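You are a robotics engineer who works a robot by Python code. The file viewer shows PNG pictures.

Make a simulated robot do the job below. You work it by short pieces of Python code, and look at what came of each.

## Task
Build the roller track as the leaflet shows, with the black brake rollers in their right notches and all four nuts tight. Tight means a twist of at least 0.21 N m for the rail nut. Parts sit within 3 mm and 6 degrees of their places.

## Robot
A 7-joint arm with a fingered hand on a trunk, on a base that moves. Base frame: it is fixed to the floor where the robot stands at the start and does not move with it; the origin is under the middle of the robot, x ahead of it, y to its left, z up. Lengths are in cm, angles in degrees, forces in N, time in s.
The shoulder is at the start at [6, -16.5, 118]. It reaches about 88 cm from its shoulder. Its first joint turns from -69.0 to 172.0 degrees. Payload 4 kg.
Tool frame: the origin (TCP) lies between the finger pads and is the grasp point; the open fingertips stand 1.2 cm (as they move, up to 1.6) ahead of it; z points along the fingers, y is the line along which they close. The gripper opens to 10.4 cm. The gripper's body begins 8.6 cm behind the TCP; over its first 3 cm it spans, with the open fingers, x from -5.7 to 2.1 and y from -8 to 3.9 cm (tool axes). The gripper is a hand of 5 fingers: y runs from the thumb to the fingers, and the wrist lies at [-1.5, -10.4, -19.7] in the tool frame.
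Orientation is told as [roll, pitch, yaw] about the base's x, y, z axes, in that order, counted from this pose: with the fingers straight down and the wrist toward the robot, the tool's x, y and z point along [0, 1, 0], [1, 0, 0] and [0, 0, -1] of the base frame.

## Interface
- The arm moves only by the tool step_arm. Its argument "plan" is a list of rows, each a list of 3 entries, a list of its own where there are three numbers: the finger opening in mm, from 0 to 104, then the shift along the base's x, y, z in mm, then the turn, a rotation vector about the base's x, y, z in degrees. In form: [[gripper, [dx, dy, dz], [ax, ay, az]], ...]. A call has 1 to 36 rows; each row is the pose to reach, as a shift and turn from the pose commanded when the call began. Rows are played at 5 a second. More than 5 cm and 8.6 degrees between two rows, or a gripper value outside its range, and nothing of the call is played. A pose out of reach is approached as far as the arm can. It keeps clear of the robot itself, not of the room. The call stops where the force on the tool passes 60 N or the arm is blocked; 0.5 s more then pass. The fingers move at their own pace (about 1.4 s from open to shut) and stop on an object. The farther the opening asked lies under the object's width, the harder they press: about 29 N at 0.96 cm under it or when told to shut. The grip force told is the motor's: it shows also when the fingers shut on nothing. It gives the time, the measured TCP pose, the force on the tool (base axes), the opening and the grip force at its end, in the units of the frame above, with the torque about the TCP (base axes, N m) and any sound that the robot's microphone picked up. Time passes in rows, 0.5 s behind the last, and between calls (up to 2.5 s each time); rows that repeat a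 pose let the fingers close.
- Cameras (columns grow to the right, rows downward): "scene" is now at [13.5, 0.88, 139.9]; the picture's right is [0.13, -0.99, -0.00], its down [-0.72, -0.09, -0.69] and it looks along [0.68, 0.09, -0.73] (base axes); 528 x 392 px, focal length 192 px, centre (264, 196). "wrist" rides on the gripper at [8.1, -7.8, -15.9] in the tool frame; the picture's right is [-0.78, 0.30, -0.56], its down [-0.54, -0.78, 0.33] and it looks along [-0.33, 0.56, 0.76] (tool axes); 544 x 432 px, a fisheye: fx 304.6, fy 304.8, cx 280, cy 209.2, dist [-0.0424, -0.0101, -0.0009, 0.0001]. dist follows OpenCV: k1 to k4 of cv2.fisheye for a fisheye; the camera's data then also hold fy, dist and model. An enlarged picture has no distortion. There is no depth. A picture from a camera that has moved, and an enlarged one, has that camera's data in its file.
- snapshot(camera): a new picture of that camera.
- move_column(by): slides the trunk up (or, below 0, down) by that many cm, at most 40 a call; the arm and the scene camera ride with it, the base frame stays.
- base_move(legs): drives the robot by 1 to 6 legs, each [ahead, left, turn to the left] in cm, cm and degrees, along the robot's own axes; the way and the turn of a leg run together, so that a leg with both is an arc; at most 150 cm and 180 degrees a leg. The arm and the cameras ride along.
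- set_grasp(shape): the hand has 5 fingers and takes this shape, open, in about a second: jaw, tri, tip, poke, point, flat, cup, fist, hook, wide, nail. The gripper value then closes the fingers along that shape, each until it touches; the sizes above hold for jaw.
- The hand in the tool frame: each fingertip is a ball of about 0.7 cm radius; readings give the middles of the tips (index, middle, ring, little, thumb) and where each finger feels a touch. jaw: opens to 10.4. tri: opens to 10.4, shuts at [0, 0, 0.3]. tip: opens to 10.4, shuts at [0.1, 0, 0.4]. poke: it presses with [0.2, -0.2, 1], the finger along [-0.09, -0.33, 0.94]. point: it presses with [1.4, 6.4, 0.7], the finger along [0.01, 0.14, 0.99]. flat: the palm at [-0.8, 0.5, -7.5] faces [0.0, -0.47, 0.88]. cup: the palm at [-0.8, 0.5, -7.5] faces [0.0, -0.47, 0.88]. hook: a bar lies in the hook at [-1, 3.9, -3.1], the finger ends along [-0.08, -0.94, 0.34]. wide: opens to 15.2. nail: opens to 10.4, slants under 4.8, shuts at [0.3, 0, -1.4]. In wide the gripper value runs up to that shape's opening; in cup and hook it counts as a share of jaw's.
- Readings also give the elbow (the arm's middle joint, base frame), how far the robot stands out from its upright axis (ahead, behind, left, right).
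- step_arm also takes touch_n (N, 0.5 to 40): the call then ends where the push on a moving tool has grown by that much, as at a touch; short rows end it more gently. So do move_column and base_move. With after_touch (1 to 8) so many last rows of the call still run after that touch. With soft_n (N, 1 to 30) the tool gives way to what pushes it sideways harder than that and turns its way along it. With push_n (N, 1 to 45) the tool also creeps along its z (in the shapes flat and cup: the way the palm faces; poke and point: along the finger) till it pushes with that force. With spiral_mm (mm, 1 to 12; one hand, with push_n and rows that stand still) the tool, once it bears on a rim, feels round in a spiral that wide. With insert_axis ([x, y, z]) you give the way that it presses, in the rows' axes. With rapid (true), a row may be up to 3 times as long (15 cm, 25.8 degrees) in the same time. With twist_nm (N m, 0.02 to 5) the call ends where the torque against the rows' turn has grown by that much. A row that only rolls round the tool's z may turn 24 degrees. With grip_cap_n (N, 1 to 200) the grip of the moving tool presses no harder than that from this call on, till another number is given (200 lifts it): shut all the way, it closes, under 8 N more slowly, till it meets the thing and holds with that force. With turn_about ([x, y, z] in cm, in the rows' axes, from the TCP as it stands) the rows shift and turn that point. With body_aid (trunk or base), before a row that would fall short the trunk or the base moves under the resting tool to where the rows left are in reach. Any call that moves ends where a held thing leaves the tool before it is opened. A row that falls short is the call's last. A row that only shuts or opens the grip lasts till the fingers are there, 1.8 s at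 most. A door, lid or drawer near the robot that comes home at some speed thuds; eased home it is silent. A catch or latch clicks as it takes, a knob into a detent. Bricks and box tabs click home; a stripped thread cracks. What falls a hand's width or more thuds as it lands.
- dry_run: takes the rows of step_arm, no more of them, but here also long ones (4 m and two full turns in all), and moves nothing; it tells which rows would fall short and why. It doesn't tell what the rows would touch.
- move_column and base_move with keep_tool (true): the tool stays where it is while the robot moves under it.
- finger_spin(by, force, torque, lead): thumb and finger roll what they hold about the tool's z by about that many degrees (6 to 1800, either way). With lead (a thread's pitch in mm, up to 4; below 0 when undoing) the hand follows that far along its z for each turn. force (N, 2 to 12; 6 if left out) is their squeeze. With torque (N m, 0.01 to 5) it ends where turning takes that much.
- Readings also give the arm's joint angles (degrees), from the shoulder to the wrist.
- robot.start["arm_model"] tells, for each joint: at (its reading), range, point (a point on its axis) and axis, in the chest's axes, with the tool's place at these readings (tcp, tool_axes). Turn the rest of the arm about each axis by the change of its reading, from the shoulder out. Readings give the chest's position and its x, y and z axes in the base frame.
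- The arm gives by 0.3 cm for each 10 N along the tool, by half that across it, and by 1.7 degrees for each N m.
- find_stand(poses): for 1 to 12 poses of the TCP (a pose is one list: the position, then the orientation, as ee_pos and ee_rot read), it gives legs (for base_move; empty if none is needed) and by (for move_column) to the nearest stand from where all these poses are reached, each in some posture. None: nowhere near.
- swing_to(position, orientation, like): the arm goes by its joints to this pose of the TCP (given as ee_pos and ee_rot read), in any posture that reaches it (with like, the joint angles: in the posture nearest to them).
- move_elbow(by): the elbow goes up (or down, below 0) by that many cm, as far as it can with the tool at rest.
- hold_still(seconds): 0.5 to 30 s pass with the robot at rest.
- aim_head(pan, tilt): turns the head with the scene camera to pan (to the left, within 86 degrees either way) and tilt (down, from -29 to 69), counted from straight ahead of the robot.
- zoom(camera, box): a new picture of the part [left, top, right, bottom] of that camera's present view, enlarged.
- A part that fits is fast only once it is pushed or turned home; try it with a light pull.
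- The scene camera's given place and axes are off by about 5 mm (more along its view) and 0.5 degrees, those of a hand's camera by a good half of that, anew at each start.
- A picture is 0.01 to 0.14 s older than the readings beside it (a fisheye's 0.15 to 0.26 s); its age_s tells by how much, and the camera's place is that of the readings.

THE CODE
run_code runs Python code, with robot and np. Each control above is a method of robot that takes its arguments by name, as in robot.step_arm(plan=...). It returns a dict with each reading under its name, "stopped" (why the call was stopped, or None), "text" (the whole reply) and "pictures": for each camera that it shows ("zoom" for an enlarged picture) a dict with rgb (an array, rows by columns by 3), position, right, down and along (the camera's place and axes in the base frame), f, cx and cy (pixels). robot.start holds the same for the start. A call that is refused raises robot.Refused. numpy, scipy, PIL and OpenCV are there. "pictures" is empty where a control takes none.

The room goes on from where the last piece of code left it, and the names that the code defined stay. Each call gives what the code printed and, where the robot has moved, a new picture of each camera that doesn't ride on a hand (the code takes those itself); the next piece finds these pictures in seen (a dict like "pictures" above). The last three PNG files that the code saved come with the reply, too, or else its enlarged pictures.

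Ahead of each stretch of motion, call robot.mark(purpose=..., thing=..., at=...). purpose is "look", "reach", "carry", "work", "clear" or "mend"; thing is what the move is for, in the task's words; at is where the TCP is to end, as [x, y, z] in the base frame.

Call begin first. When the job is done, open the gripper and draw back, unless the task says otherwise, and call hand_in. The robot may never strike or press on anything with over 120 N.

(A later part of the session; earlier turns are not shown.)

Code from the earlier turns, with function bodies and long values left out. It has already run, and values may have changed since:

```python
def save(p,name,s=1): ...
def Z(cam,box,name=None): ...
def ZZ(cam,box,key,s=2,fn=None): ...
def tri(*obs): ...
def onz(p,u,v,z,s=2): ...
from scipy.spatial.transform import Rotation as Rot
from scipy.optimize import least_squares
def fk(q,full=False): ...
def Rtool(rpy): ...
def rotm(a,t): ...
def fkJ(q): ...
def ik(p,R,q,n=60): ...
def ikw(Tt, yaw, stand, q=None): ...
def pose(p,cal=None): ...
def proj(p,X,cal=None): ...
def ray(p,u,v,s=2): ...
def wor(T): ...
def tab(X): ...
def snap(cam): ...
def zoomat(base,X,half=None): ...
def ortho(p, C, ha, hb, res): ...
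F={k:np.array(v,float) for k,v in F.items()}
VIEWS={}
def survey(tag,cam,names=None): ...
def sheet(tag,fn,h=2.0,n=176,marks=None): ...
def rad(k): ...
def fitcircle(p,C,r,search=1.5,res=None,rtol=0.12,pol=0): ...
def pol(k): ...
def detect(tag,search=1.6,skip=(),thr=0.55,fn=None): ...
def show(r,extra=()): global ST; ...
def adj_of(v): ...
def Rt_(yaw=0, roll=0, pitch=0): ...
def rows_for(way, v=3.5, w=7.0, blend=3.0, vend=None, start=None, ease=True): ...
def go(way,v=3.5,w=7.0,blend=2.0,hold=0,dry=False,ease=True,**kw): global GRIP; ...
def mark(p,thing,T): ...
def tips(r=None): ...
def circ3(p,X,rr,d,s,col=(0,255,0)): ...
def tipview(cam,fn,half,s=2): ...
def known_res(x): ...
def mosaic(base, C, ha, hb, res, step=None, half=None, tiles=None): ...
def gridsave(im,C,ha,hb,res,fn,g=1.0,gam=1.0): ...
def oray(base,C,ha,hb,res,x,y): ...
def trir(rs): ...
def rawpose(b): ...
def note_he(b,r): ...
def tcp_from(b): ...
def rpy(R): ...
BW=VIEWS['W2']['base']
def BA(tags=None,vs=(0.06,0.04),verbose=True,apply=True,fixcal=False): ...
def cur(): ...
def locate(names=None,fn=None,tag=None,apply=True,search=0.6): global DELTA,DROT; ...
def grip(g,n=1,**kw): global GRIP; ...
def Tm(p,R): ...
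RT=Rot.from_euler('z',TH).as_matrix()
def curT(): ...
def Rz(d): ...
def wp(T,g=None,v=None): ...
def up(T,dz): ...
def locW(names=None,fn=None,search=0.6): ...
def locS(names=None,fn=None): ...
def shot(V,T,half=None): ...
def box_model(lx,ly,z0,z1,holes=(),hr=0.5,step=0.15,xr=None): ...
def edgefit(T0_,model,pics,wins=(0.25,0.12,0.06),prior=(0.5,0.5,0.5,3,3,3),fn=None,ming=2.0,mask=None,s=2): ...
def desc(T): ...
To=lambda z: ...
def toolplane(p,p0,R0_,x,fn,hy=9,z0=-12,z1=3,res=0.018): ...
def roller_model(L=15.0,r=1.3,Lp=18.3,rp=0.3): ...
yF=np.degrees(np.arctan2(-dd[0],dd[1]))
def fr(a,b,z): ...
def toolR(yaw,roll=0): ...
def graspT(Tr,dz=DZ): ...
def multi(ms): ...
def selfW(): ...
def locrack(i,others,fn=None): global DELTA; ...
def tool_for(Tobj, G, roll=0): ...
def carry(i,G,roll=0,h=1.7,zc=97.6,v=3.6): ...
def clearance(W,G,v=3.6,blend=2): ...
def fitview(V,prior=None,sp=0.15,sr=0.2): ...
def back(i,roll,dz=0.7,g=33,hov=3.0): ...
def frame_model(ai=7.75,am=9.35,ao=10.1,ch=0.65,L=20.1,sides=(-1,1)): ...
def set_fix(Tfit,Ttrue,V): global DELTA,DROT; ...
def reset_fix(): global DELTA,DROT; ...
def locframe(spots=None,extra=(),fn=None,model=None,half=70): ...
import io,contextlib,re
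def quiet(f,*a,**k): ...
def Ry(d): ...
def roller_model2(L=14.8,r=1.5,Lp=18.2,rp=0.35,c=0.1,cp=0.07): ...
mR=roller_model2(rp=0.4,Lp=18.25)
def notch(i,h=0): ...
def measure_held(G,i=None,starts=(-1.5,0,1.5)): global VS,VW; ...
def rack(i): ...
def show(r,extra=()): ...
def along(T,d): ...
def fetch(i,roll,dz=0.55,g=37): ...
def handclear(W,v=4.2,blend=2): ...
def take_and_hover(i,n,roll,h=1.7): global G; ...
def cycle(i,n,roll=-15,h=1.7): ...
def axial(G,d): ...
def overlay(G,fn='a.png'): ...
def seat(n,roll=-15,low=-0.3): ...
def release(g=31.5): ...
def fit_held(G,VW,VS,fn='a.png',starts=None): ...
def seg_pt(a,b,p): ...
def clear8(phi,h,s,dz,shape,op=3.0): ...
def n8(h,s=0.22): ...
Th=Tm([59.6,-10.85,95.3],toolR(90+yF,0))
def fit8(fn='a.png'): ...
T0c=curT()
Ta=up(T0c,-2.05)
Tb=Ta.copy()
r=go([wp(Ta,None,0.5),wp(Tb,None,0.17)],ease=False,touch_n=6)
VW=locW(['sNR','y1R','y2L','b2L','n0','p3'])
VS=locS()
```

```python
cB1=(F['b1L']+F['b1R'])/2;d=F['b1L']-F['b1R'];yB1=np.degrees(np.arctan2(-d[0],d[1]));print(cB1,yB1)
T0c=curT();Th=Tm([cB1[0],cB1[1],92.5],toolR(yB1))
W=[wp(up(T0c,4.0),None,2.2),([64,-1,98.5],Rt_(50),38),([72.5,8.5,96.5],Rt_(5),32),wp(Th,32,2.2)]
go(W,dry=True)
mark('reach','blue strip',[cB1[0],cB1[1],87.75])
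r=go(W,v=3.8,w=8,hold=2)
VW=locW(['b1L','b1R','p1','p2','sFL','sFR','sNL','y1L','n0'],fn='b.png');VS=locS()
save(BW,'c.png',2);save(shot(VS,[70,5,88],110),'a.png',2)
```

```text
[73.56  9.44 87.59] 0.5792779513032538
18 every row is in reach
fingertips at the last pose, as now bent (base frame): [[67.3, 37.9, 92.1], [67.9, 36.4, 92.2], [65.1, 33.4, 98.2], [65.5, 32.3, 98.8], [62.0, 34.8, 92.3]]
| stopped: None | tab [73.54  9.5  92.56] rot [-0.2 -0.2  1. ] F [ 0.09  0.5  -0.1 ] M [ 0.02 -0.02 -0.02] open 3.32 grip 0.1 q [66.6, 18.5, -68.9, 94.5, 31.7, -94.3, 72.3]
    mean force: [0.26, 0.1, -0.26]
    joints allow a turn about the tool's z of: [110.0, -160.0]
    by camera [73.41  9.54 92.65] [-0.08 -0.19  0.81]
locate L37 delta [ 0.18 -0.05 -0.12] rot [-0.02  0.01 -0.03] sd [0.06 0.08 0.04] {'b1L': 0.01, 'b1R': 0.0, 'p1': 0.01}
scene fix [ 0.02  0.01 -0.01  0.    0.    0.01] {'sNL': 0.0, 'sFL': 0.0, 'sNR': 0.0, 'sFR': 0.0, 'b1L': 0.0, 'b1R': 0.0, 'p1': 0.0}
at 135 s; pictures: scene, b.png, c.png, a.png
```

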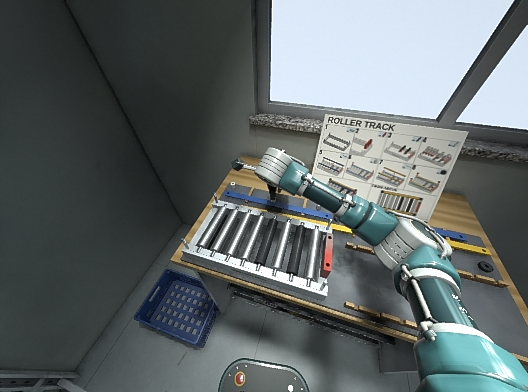

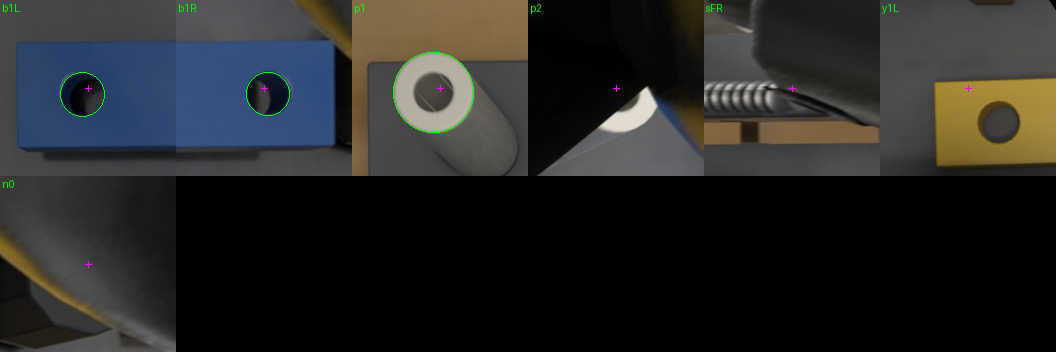

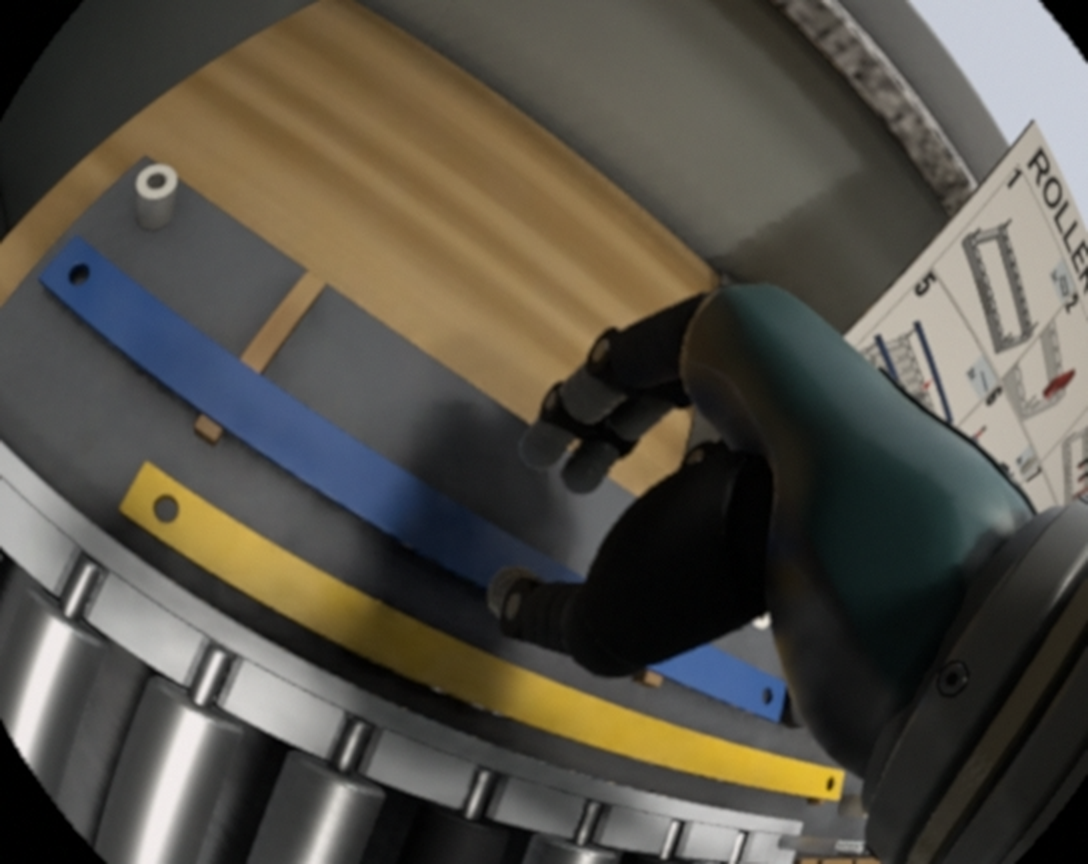

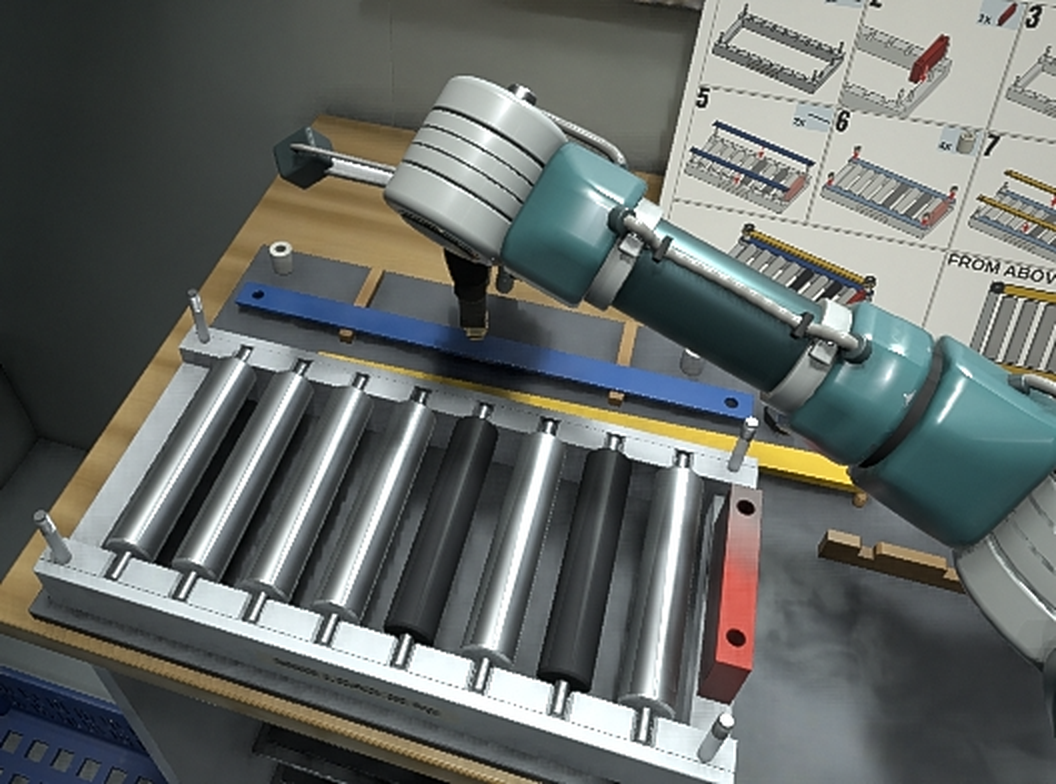

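```python
F['y1L']=np.array([68.72,19.72,87.97])
VW=locW(['b1L','b1R','p1','y1R']);
c=fitcircle(shot(VW,F['y1L']),F['y1L'],0.5,0.6,pol=1);print(c);F['y1L'][:2]=c[:2];print(np.linalg.norm(F['y1L']-F['y1R']))
def strip_model(w,t,L=40.0,step=0.25): 
    m=box_model(w,L,-t,0,[(0,-18.5),(0,18.5)],0.5,step);return m
def stripT(L_,R_):
    d=L_-R_;return Tm((L_+R_)/2,Rz(np.degrees(np.arctan2(-d[0],d[1]))))
TB1=stripT(F['b1L'],F['b1R']);TB2=stripT(F['b2L'],F['b2R']);TY1=stripT(F['y1L'],F['y1R']);TY2=stripT(F['y2L'],F['y2R'])
for T in(TB1,TB2,TY1,TY2):print(desc(T))
pics=[shot(VW,F['b1L']+[0,-3,0],60),shot(VW,F['b1R']+[0,3,0],45),shot(VS,F['b1R']+[0,3,0],44),shot(VS,F['b1L']+[0,-3,0],44)]
for w,t in((2.4,0.3),(2.4,0.4),(2.4,0.5),(2.4,0.6),(2.35,0.4),(2.5,0.4)):
    T,txt=quiet(edgefit,TB1,strip_model(w,t),pics,wins=(0.08,0.05),prior=(0.05,0.05,0.05,0.05,0.05,0.05));print(w,t,txt[-20:-1],desc(T))
p=VIEWS['W2']['tiles']['b2L'];p['adj']=VIEWS['W2']['fix'];q=VIEWS['W2']['tiles']['y2L'];q['adj']=VIEWS['W2']['fix']
quiet(edgefit,TB2,strip_model(2.4,0.4),[p],wins=(0.05,),prior=(1e-4,)*6,fn='a.png');quiet(edgefit,TY2,strip_model(2.0,0.8),[q],wins=(0.05,),prior=(1e-4,)*6,fn='b.png')
```

```text
locate L39 delta [ 0.19 -0.04 -0.13] rot [-0.06  0.03 -0.04] sd [0.06 0.06 0.04] {'b1L': 0.01, 'b1R': 0.0, 'p1': 0.01, 'y1R': 0.0}
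[68.69 19.59  0.47  1.  ]
36.867967618009665
[73.56  9.44 87.59  0.    0.    0.58]
[ 78.17 -31.21  87.59   0.     0.    -0.41]
[69.28  1.16 87.97  0.    0.    1.84]
[ 74.02 -35.54  87.98   0.     0.     0.59]
2.4 0.3 0.02] inl 671 / 715 [73.57  9.43 87.56 -0.02  0.55  0.55]
2.4 0.4 0.02] inl 721 / 849 [73.59  9.43 87.56 -0.    0.79  0.58]
2.4 0.5 0.02] inl 598 / 873 [73.59  9.43 87.56 -0.01  0.62  0.57]
2.4 0.6 0.02] inl 600 / 650 [73.58  9.43 87.56 -0.01  0.6   0.57]
2.35 0.4 0.01] inl 744 / 839 [73.57  9.42 87.58  0.   -0.72  0.58]
2.5 0.4 0.02] inl 563 / 853 [73.63  9.44 87.51 -0.    3.17  0.58]
at 135 s; pictures: a.png, b.png
```

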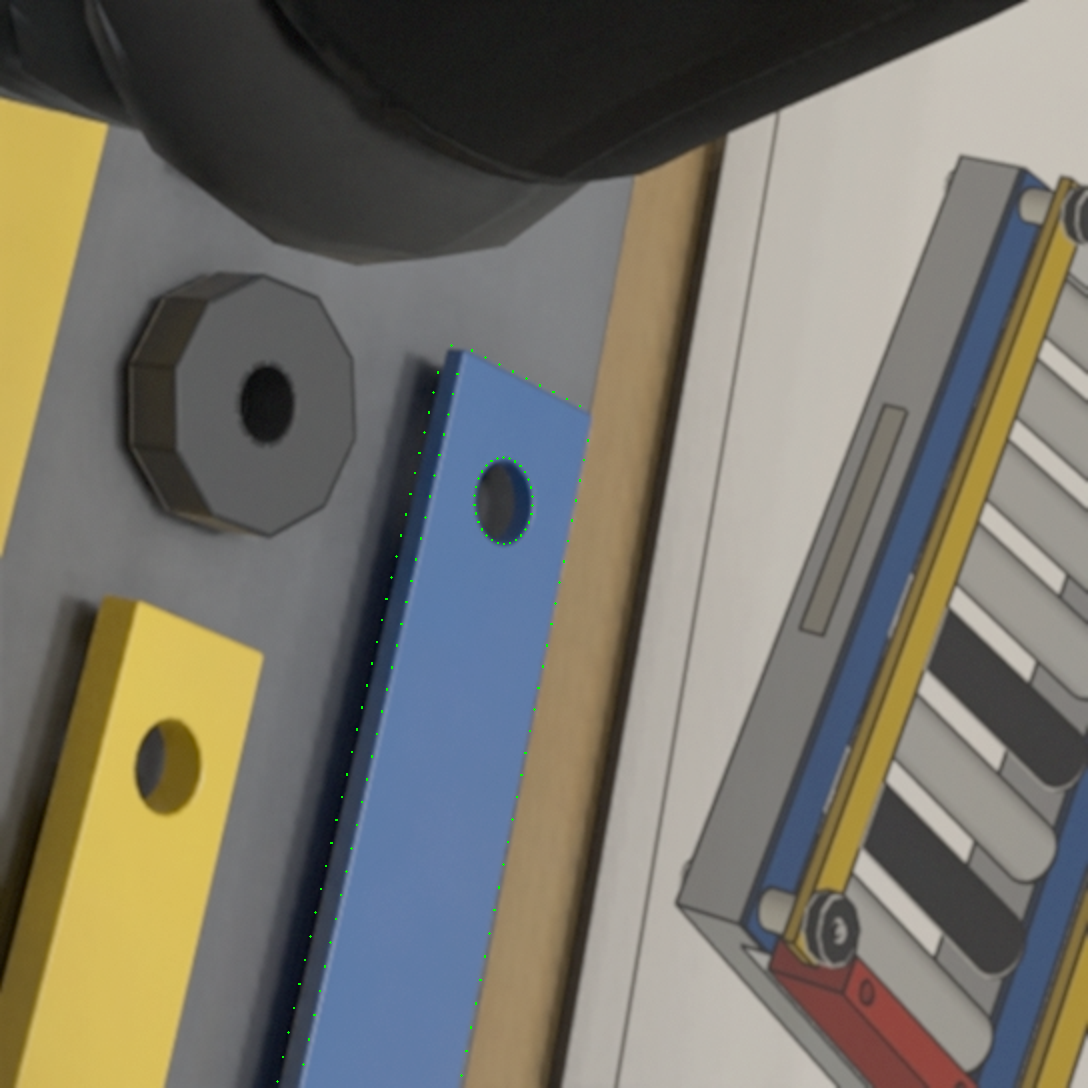

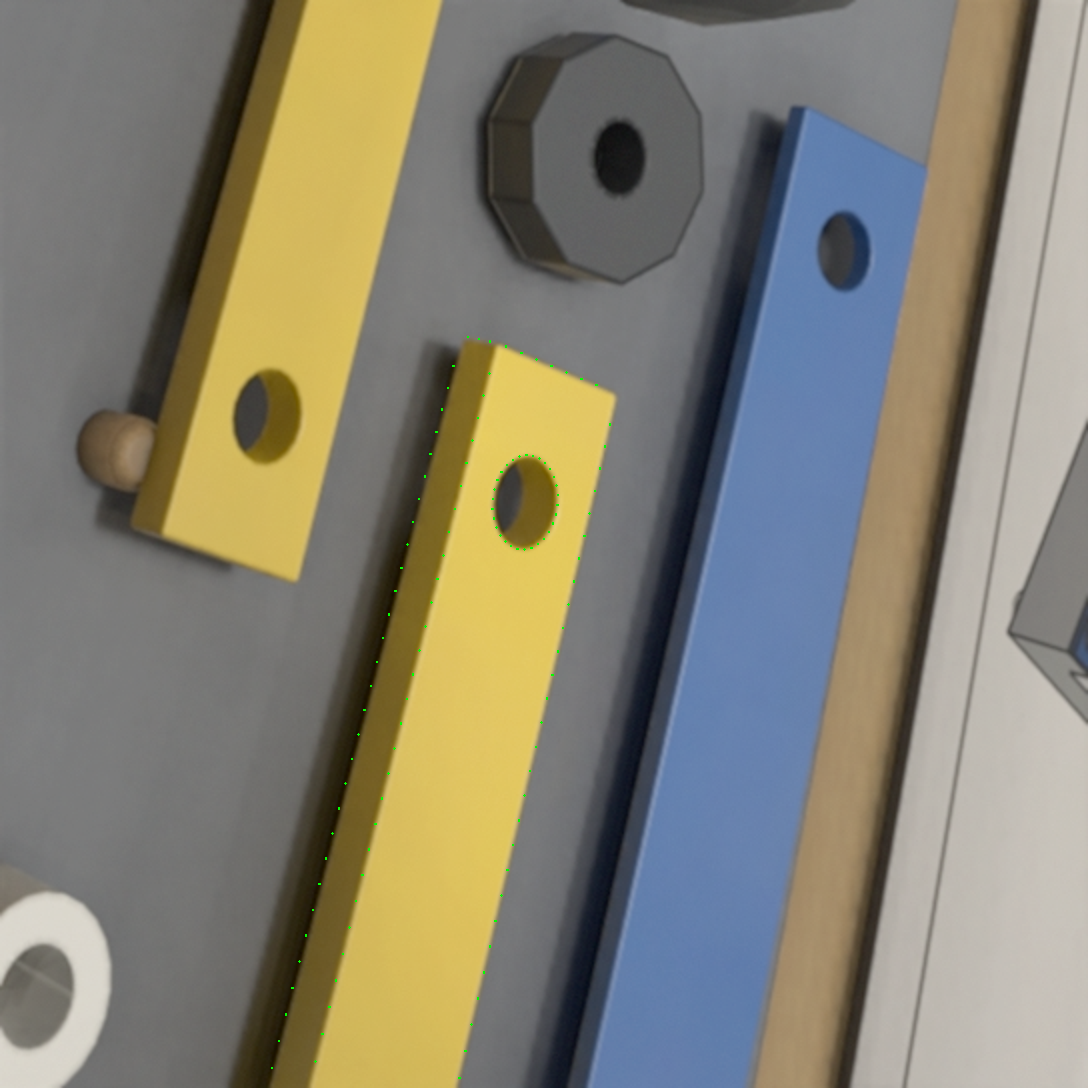

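```python
mB=strip_model(2.4,0.4);mY=strip_model(2.0,0.8)
PY1=[shot(VW,F['y1L']+[0,-3,0],60),shot(VW,[69.2,8,87.6],60),shot(VW,F['y1R']+[0,5,0],45),shot(VS,F['y1R']+[0,5,0],44),shot(VS,[69.2,12,87.6],44)]
Tg=Tm([cB1[0],cB1[1],87.74],toolR(yB1))
r=go([wp(up(Tg,1.0),31,0.9),wp(Tg,31,0.4)],ease=False,touch_n=5,hold=1)
VW=locW(['b1L','b1R','p1','y1R'],fn='b.png');print(cur()[0],r['fingertips']);save(BW,'c.png',2)
```

```text
| stopped: None | tab [73.39  9.36 87.74] rot [0.  0.  0.4] F [-0.48 -0.67  0.3 ] M [0.02 0.03 0.02] open 3.22 grip 0.1 q [62.2, 18.6, -70.8, 92.8, 27.7, -90.1, 73.7]
    joints allow a turn about the tool's z of: [110.0, -150.0]
    by camera [73.42  9.32 87.75] [-0.01 -0.09  0.45]
locate L40 delta [0.06 0.06 0.02] rot [ 0.04  0.01 -0.05] sd [0.07 0.07 0.08] {'b1L': 0.0, 'p1': 0.0}
[73.47  9.38 87.78] [[0.89, 2.29, 0.41], [-0.92, 2.28, 0.45], [-2.58, -0.69, -5.62], [-3.7, -0.84, -6.19], [0.01, -2.37, 0.34]]
at 137 s; pictures: scene, b.png, c.png
```

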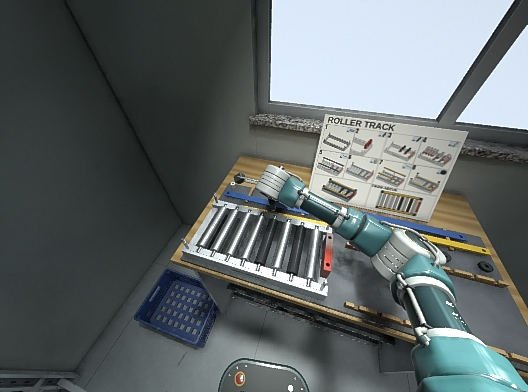

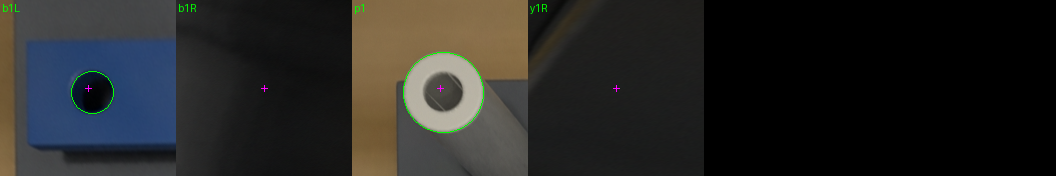

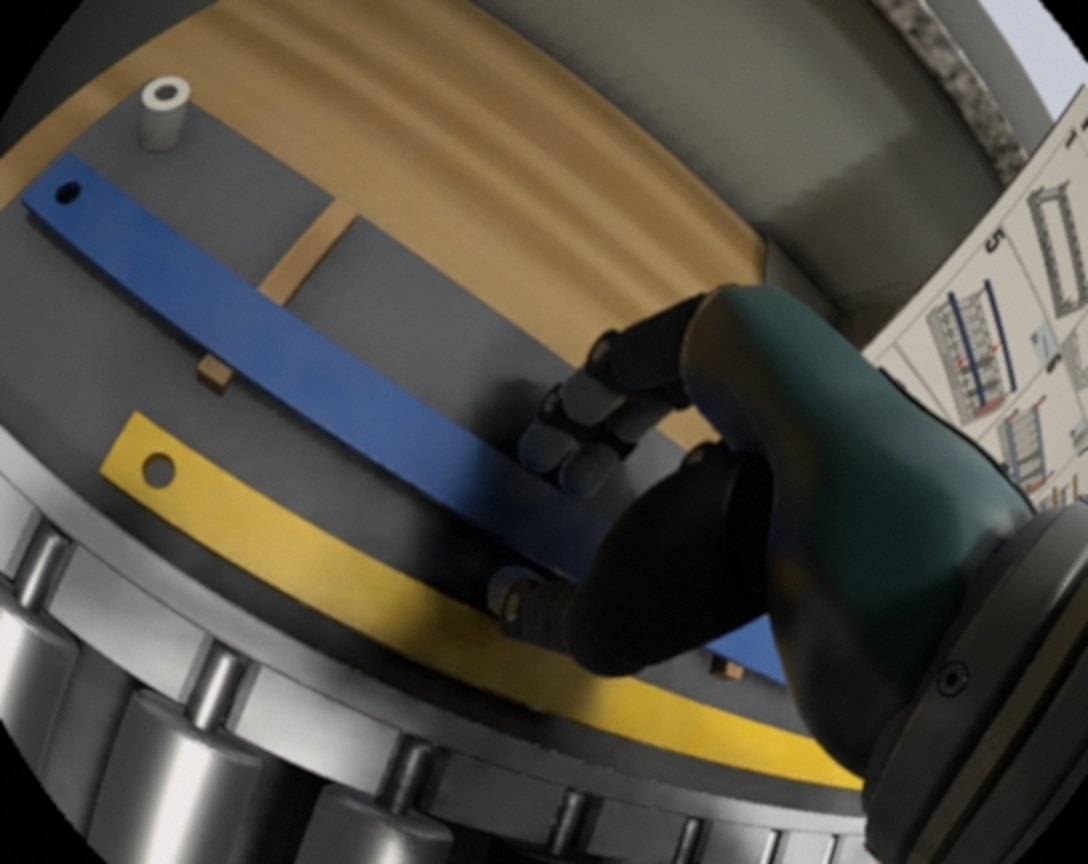

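```python
r=grip(10,1,grip_cap_n=18)
VW=locW(['p1','y1R']) if False else selfW()
VS=locS(['sNL','sFL','sNR','sFR','p1'])
def strip_shots(T,VW,VS):
    P=lambda y:(T@[0,y,0,1])[:3]
    out=[]
    for V,y,h in((VW,16,60),(VW,7,65),(VW,-9,50),(VS,15,44),(VS,-15,44)):
        q=zoomat(V['base'],wor(P(y)),h)
        if q is not None:q['adj']=V['fix'];out.append(q)
    return out
pics=strip_shots(TB1,VW,VS)
T=edgefit(TB1,mB,pics,wins=(0.3,0.15,0.08,0.05),prior=(0.2,0.2,0.2,1,3,1),fn='a.png',s=1);print(desc(T));G=np.linalg.inv(curT())@T;print(G[:3,3])
```

```text
| stopped: None | tab [73.38  9.36 87.69] rot [0.  0.  0.4] F [0.13 0.06 0.2 ] M [ 0.01 -0.    0.02] open 2.19 grip 18.4 q [62.2, 18.7, -70.8, 92.8, 27.7, -90.1, 73.7]
    mean force: [0.05, -0.14, 0.15]
    fingertips: [[0.78, 1.7, 0.34], [-0.92, 1.69, 0.32], [-2.54, -0.65, -6.09], [-3.62, -0.73, -6.61], [0.0, -1.63, 0.19]]
    touch: [[0.83, 1.29, 0.26], [-0.86, 1.28, 0.32], -, -, [-0.03, -1.07, 0.19]]
    joints allow a turn about the tool's z of: [110.0, -150.0]
    by camera [73.29  9.32 87.73] [-0.04  0.03  0.53]
scene fix [ 0.02  0.01 -0.01 -0.    0.    0.  ] {'sNL': 0.0, 'sFL': 0.0, 'sNR': 0.0, 'p1': 0.0}
edgefit x [-0.3  -0.3   0.33  0.26  1.5  -0.03] sd [0.01 0.02 0.02 0.08 0.21 0.05] inl 421 / 663
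[73.27  9.14 87.92  0.26  1.5   0.55]
[-0.2  -0.07 -0.21]
at 138 s; pictures: scene, a.png
```

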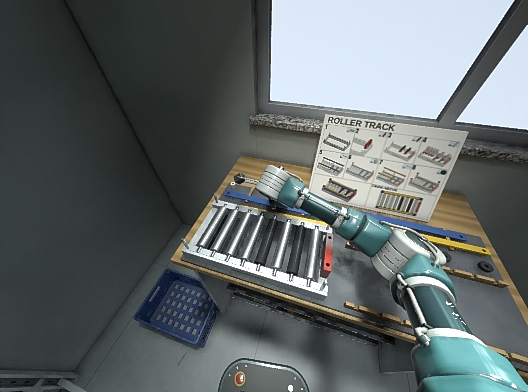

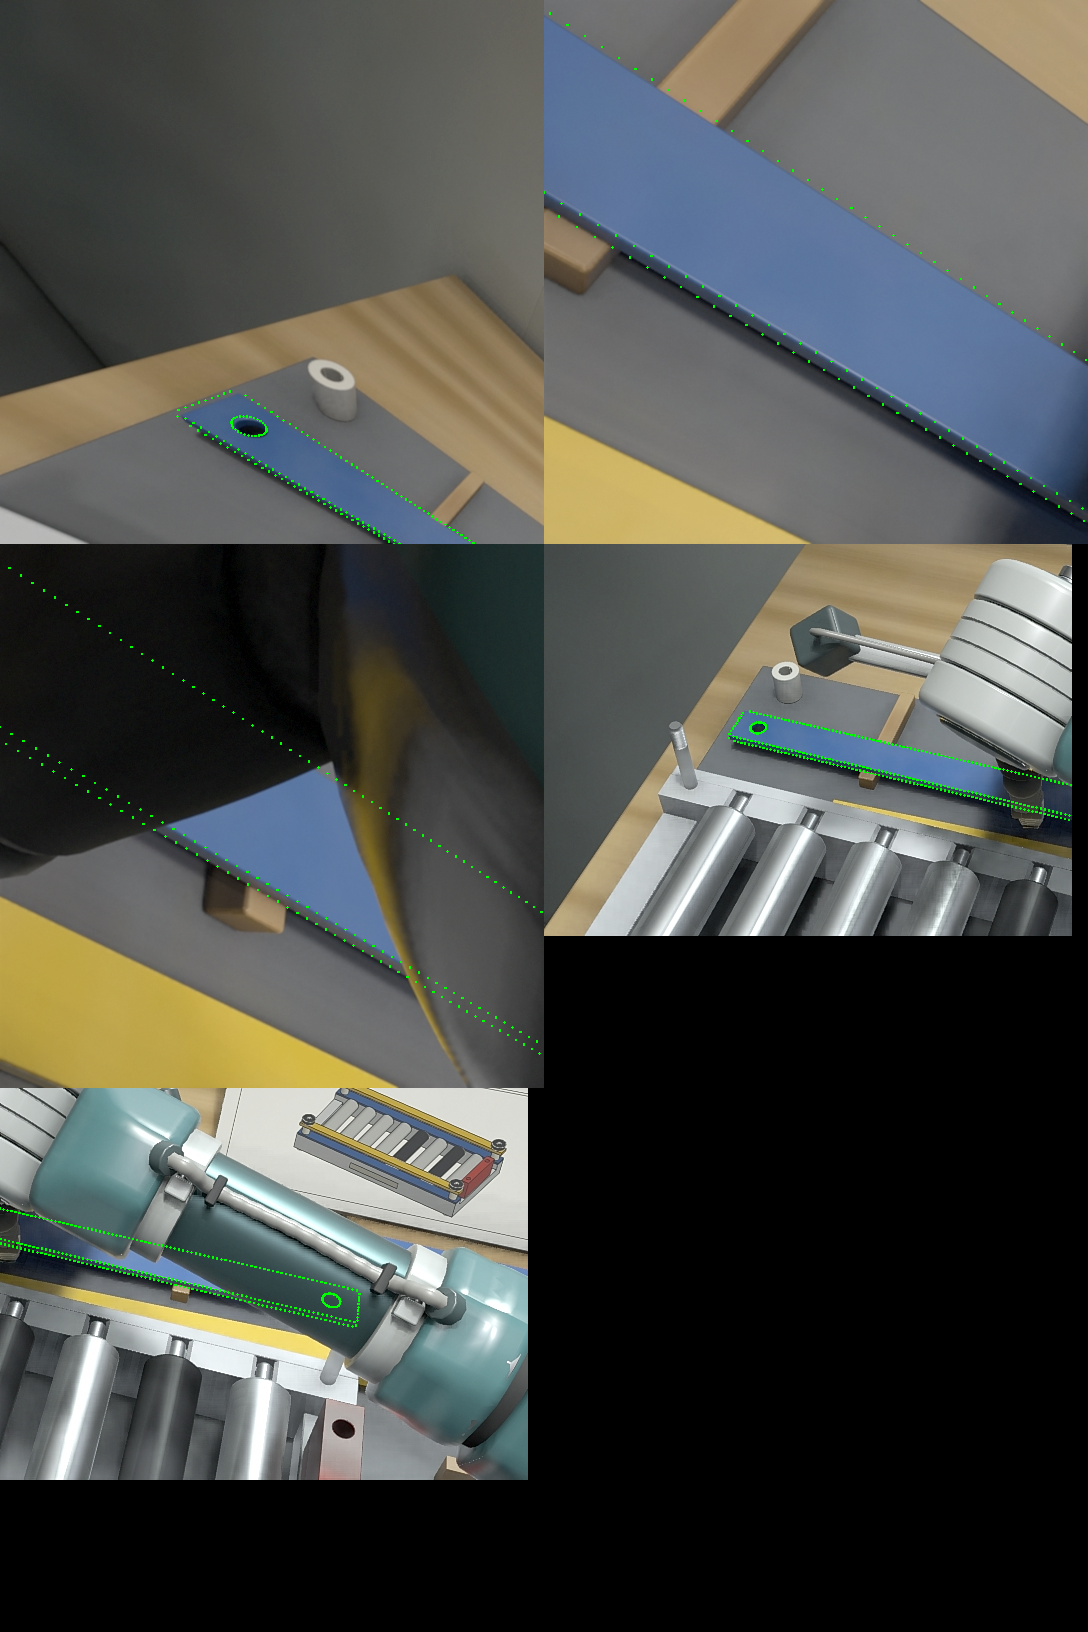

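```python
def chest():
    return np.array(ST['chest position']),np.array(ST['chest axes']).T
def armpts(q):
    c,Rc=chest();p,R,J,P=fkJ(np.array(q,float));return tab(c+P@Rc.T),tab(c+Rc@p)
def ik_sw(T,q,dz=0,n=40):
    # follow to the pose with least joint motion, then swivel the elbow up by dz
    c,Rc=chest();p=Rc.T@(wor(T[:3,3])-c);R=Rc.T@RT@T[:3,:3];q=np.array(q,float);zt=None
    for it in range(2*n):
        pp,RR,J,P=fkJ(q);e=np.r_[p-pp,20*Rot.from_matrix(R@RR.T).as_rotvec()];dq=np.linalg.pinv(J)@e
        if it==n:zt=P[3][2]+dz
        if zt is not None and it<2*n-5:
            nv=np.linalg.svd(J)[2][-1];g=(fkJ(q+np.degrees(nv)*0.01)[3][3][2]-P[3][2])/0.01
            dq+=nv*np.clip((zt-P[3][2])/g,-0.1,0.1)
        m=np.abs(dq).max()
        if m>0.1:dq*=0.1/m
        q+=np.degrees(dq)
    return q
def segseg(a,b,c,d):
    return min(seg_pt(c,d,a+(b-a)*t) for t in np.linspace(0,1,60))
camS=tab(pose(VS['base'])[0]);print(camS,tab(ST['elbow']),armpts(ST['joint angles'])[0][3])
def occl(q,X):
    P,_=armpts(q);return round(min(segseg(camS,X,P[3],P[5]),segseg(camS,X,P[1],P[3])),1)
print('now',occl(ST['joint angles'],F['b1R']))
for nm,a,kR in(('far',65.6,'sFR'),('near',47.6,'sNR')):
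    for dz in(-6,0,4,8,12,16):
        q=ik_sw(Tm([a,9.3,96.8],toolR(0.6)),ST['joint angles'],dz);print(nm,dz,np.round(q),armpts(q)[0][3],occl(q,F[kR]+[0,0,1]))
```

```text
[ 28.71  -1.08 140.09] [ 53.79 -22.58 103.21] [ 53.98 -22.75 103.07]
now 0.2
far -6 [  55.   12.  -54.  110.   20. -115.   66.] [ 52.22 -19.3   99.48] 2.1
far 0 [  67.   18.  -67.  110.   34. -109.   79.] [ 55.07 -22.4  105.46] 1.4
far 4 [  74.   21.  -75.  110.   41. -104.   86.] [ 56.21 -23.57 109.46] 3.1
far 8 [ 82.  22. -83. 110.  47. -98.  91.] [ 56.88 -24.18 113.46] 4.5
far 12 [ 90.  23. -92. 110.  52. -93.  96.] [ 57.15 -24.29 117.46] 5.7
far 16 [  97.   22. -100.  110.   57.  -87.  101.] [ 57.01 -23.93 121.46] 6.7
near -6 [  46.    1.  -64.  133.   10. -141.   78.] [ 47.88 -13.21  94.7 ] 0.9
near 0 [  59.    6.  -72.  133.   31. -136.   99.] [ 52.75 -15.42 100.68] 3.3
near 4 [  66.    8.  -77.  133.   40. -131.  109.] [ 54.84 -16.3  104.67] 4.8
near 8 [  74.   10.  -82.  133.   48. -126.  116.] [ 56.27 -16.84 108.67] 5.7
near 12 [  81.   10.  -87.  133.   54. -120.  121.] [ 57.14 -17.09 112.67] 6.3
near 16 [  88.   10.  -92.  133.   58. -114.  126.] [ 57.51 -17.09 116.66] 6.8
at 138 s; pictures: none, as the robot has not moved
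```

```python
G=np.linalg.inv(Tm([73.47,9.38,87.76],curT()[:3,:3]))@TB1;G[1,3]=0.08;print(G[:3,3])
ZS=95.63
def studsT(side,z):   # strip's top face at height z, holes on the studs
    T=stripT(F['s'+side+'L'],F['s'+side+'R']);T[2,3]=z;return T
Tt=studsT('F',ZS+0.4+1.0)@np.linalg.inv(G);T0c=curT()
Ta=T0c.copy();Ta[2,3]=Tt[2,3]+1.0;Ta[0,3]-=1.5
W=[wp(up(T0c,2.5),None,1.2),wp(Ta),wp(up(Tt,0.5)),wp(Tt,None,1.0)]
mark('carry','blue strip',(studsT('F',91.25)@np.linalg.inv(G))[:3,3])
r=go(W,v=2.2,hold=2);print(tab(r['elbow']))
VS=locS();save(shot(VS,[66,9,96],100),'a.png',2);save(BW,'c.png',2)
```

```text
[0.06 0.08 0.17]
| stopped: None | tab [65.81  9.38 97.15] rot [0.  0.  0.3] F [ 0.11 -1.34 -1.  ] M [-0.02  0.03 -0.02] open 2.19 grip 18.6 q [70.5, 19.3, -70.1, 110.0, 37.3, -107.3, 82.4]
    mean force: [0.29, -0.02, -1.35]
    touch: [[0.81, 1.25, 0.28], [-0.88, 1.34, 0.36], -, -, [-0.1, -1.1, 0.24]]
    joints allow a turn about the tool's z of: [120.0, -240.0]
    by camera [65.63  9.32 97.18] [ 0.08 -0.12  0.43]
[ 55.58 -22.97 107.55]
scene fix [ 0.02  0.01 -0.01 -0.    0.01  0.  ] {'sNL': 0.0, 'sNR': 0.0, 'p1': 0.0}
at 141 s; pictures: scene, a.png, c.png
```

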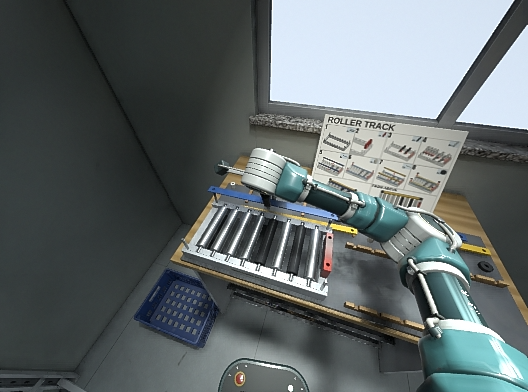

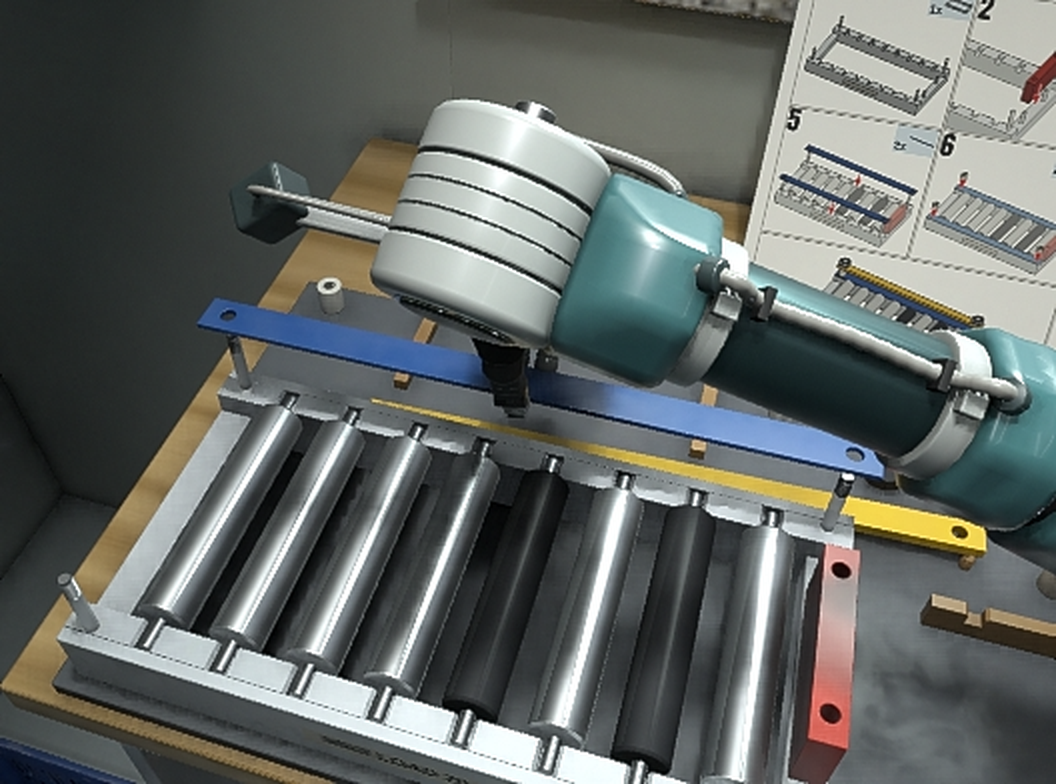

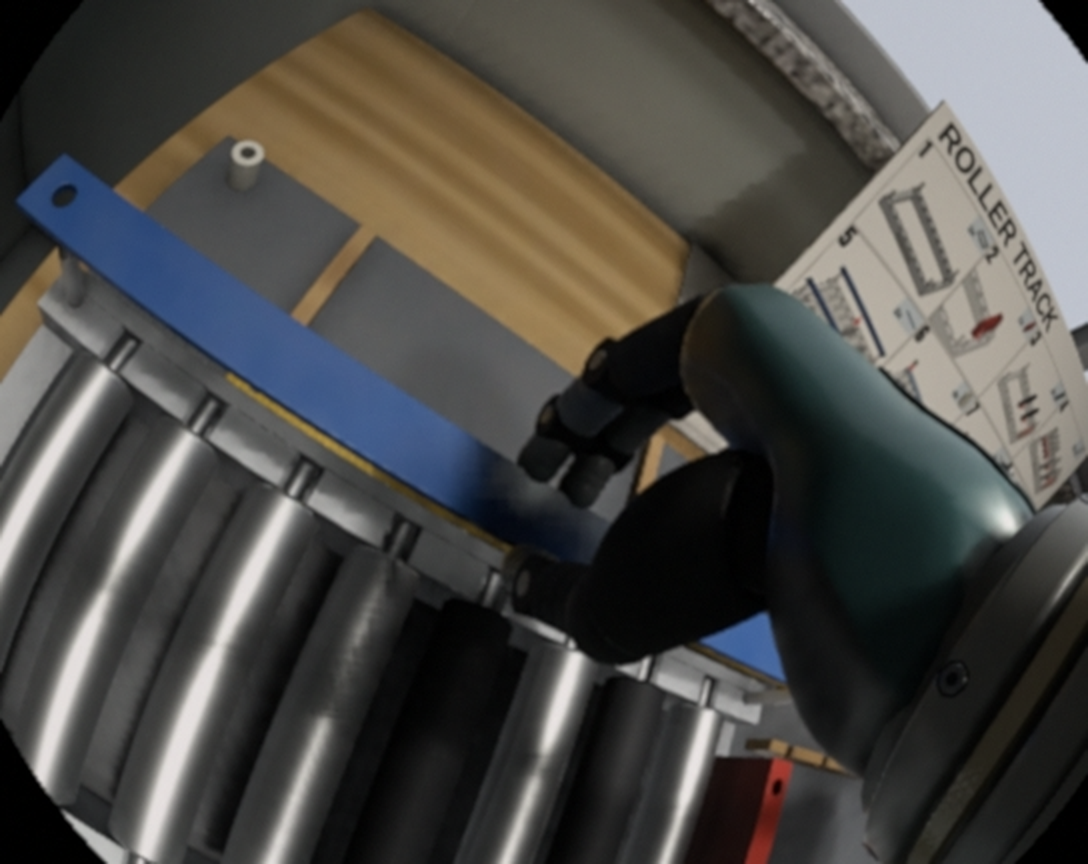

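```python
def tile(V,X,half=None):
    for h in ([half] if half else [None,22,14]):
        q=zoomat(V['base'],wor(X),h)
        if q is None:return None
        if half or q['f']>900:break
    q['adj']=V['fix'];return q
def strip_fit(T0_,model,VW,VS,fn='a.png',search=0.7,wins=(0.08,0.05)):
    obs=[];pics=[]
    for V,y in((VW,18.5),(VS,18.5),(VS,-18.5)):
        X=(T0_@[0,y,0,1])[:3];q=tile(V,X)
        if q is None:continue
        pics.append(q);c=fitcircle(q,X,0.5,search,pol=0)
        print(V['base']['cam'],y,c)
        if c is not None and c[3]>0.5 and 0.44<c[2]<0.56:
            o,R=pose(q);o=tab(o);d=np.array([c[0],c[1],X[2]])-o;obs.append((y,o,d/np.linalg.norm(d)))
    def TT(x): return T0_@Tm(x[:3],Rot.from_rotvec(np.radians(x[3:])).as_matrix())
    def res(x):
        T=TT(x);out=[x/np.array([0.15,0.15,0.1,1,3,1])]
        for y,o,d in obs:
            v=(T@[0,y,0,1])[:3]-o;out.append((v-d*(v@d))/0.02)
        return np.concatenate(out)
    s=least_squares(res,np.zeros(6));T1=TT(s.x);print('by holes',desc(T1),'res',np.abs(s.fun[6:]).max().round(2))
    for V,y,h in((VW,10,55),(VW,3,55),(VW,-9,50)):
        q=tile(V,(T1@[0,y,0,1])[:3],h)
        if q is not None:pics.append(q)
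    T2=edgefit(T1,model,pics,wins=wins,prior=(0.05,0.05,0.05,0.2,3,0.2),fn=fn,s=1);print('by edges',desc(T2))
    return T1,T2
def holes_vs(T,side):
    for y,k in((18.5,'L'),(-18.5,'R')):print('  hole',k,(T@[0,y,0,1])[:3]-F['s'+side+k])
VW=locframe(spots=[[65,22,90.85],[65,12,90.85],[65,-3,90.85]],fn='b.png',half=45);VS=locS(['sNL','sNR','sFR','p1','y1R'])
T1,T2=strip_fit(curT()@G,mB,VW,VS);holes_vs(T1,'F');holes_vs(T2,'F')
```

```text
edgefit x [-0.18  0.03 -0.06 -0.02 -1.12 -0.06] sd [0.04 0.01 0.01 0.04 0.34 0.02] inl 390 / 404
hand shift [ 0.18 -0.02  0.06] rot [-0.47  1.08 -0.  ] tcp [65.9   9.33 97.22]
scene fix [ 0.02  0.   -0.01  0.    0.01 -0.  ] {'sNL': 0.0, 'sNR': 0.0, 'p1': 0.0, 'y1R': 0.0}
wrist 18.5 [65.61 27.9   0.49  1.  ]
scene 18.5 [65.52 27.84  0.48  0.97]
scene -18.5 [66.18 -9.13  0.5   1.  ]
by holes [65.83  9.41 97.09 -0.24  1.04  0.69] res 1.06
edgefit x [ 0.06  0.03 -0.06 -0.11  1.22 -0.08] sd [0.01 0.02 0.01 0.05 0.24 0.04] inl 432 / 616
by edges [65.89  9.44 97.02 -0.35  2.26  0.6 ]
  hole L [0.2  0.04 1.38]
  hole R [0.28 0.05 1.54]
  hole L [0.28 0.07 1.28]
  hole R [0.31 0.07 1.51]
at 141 s; pictures: b.png, a.png
```

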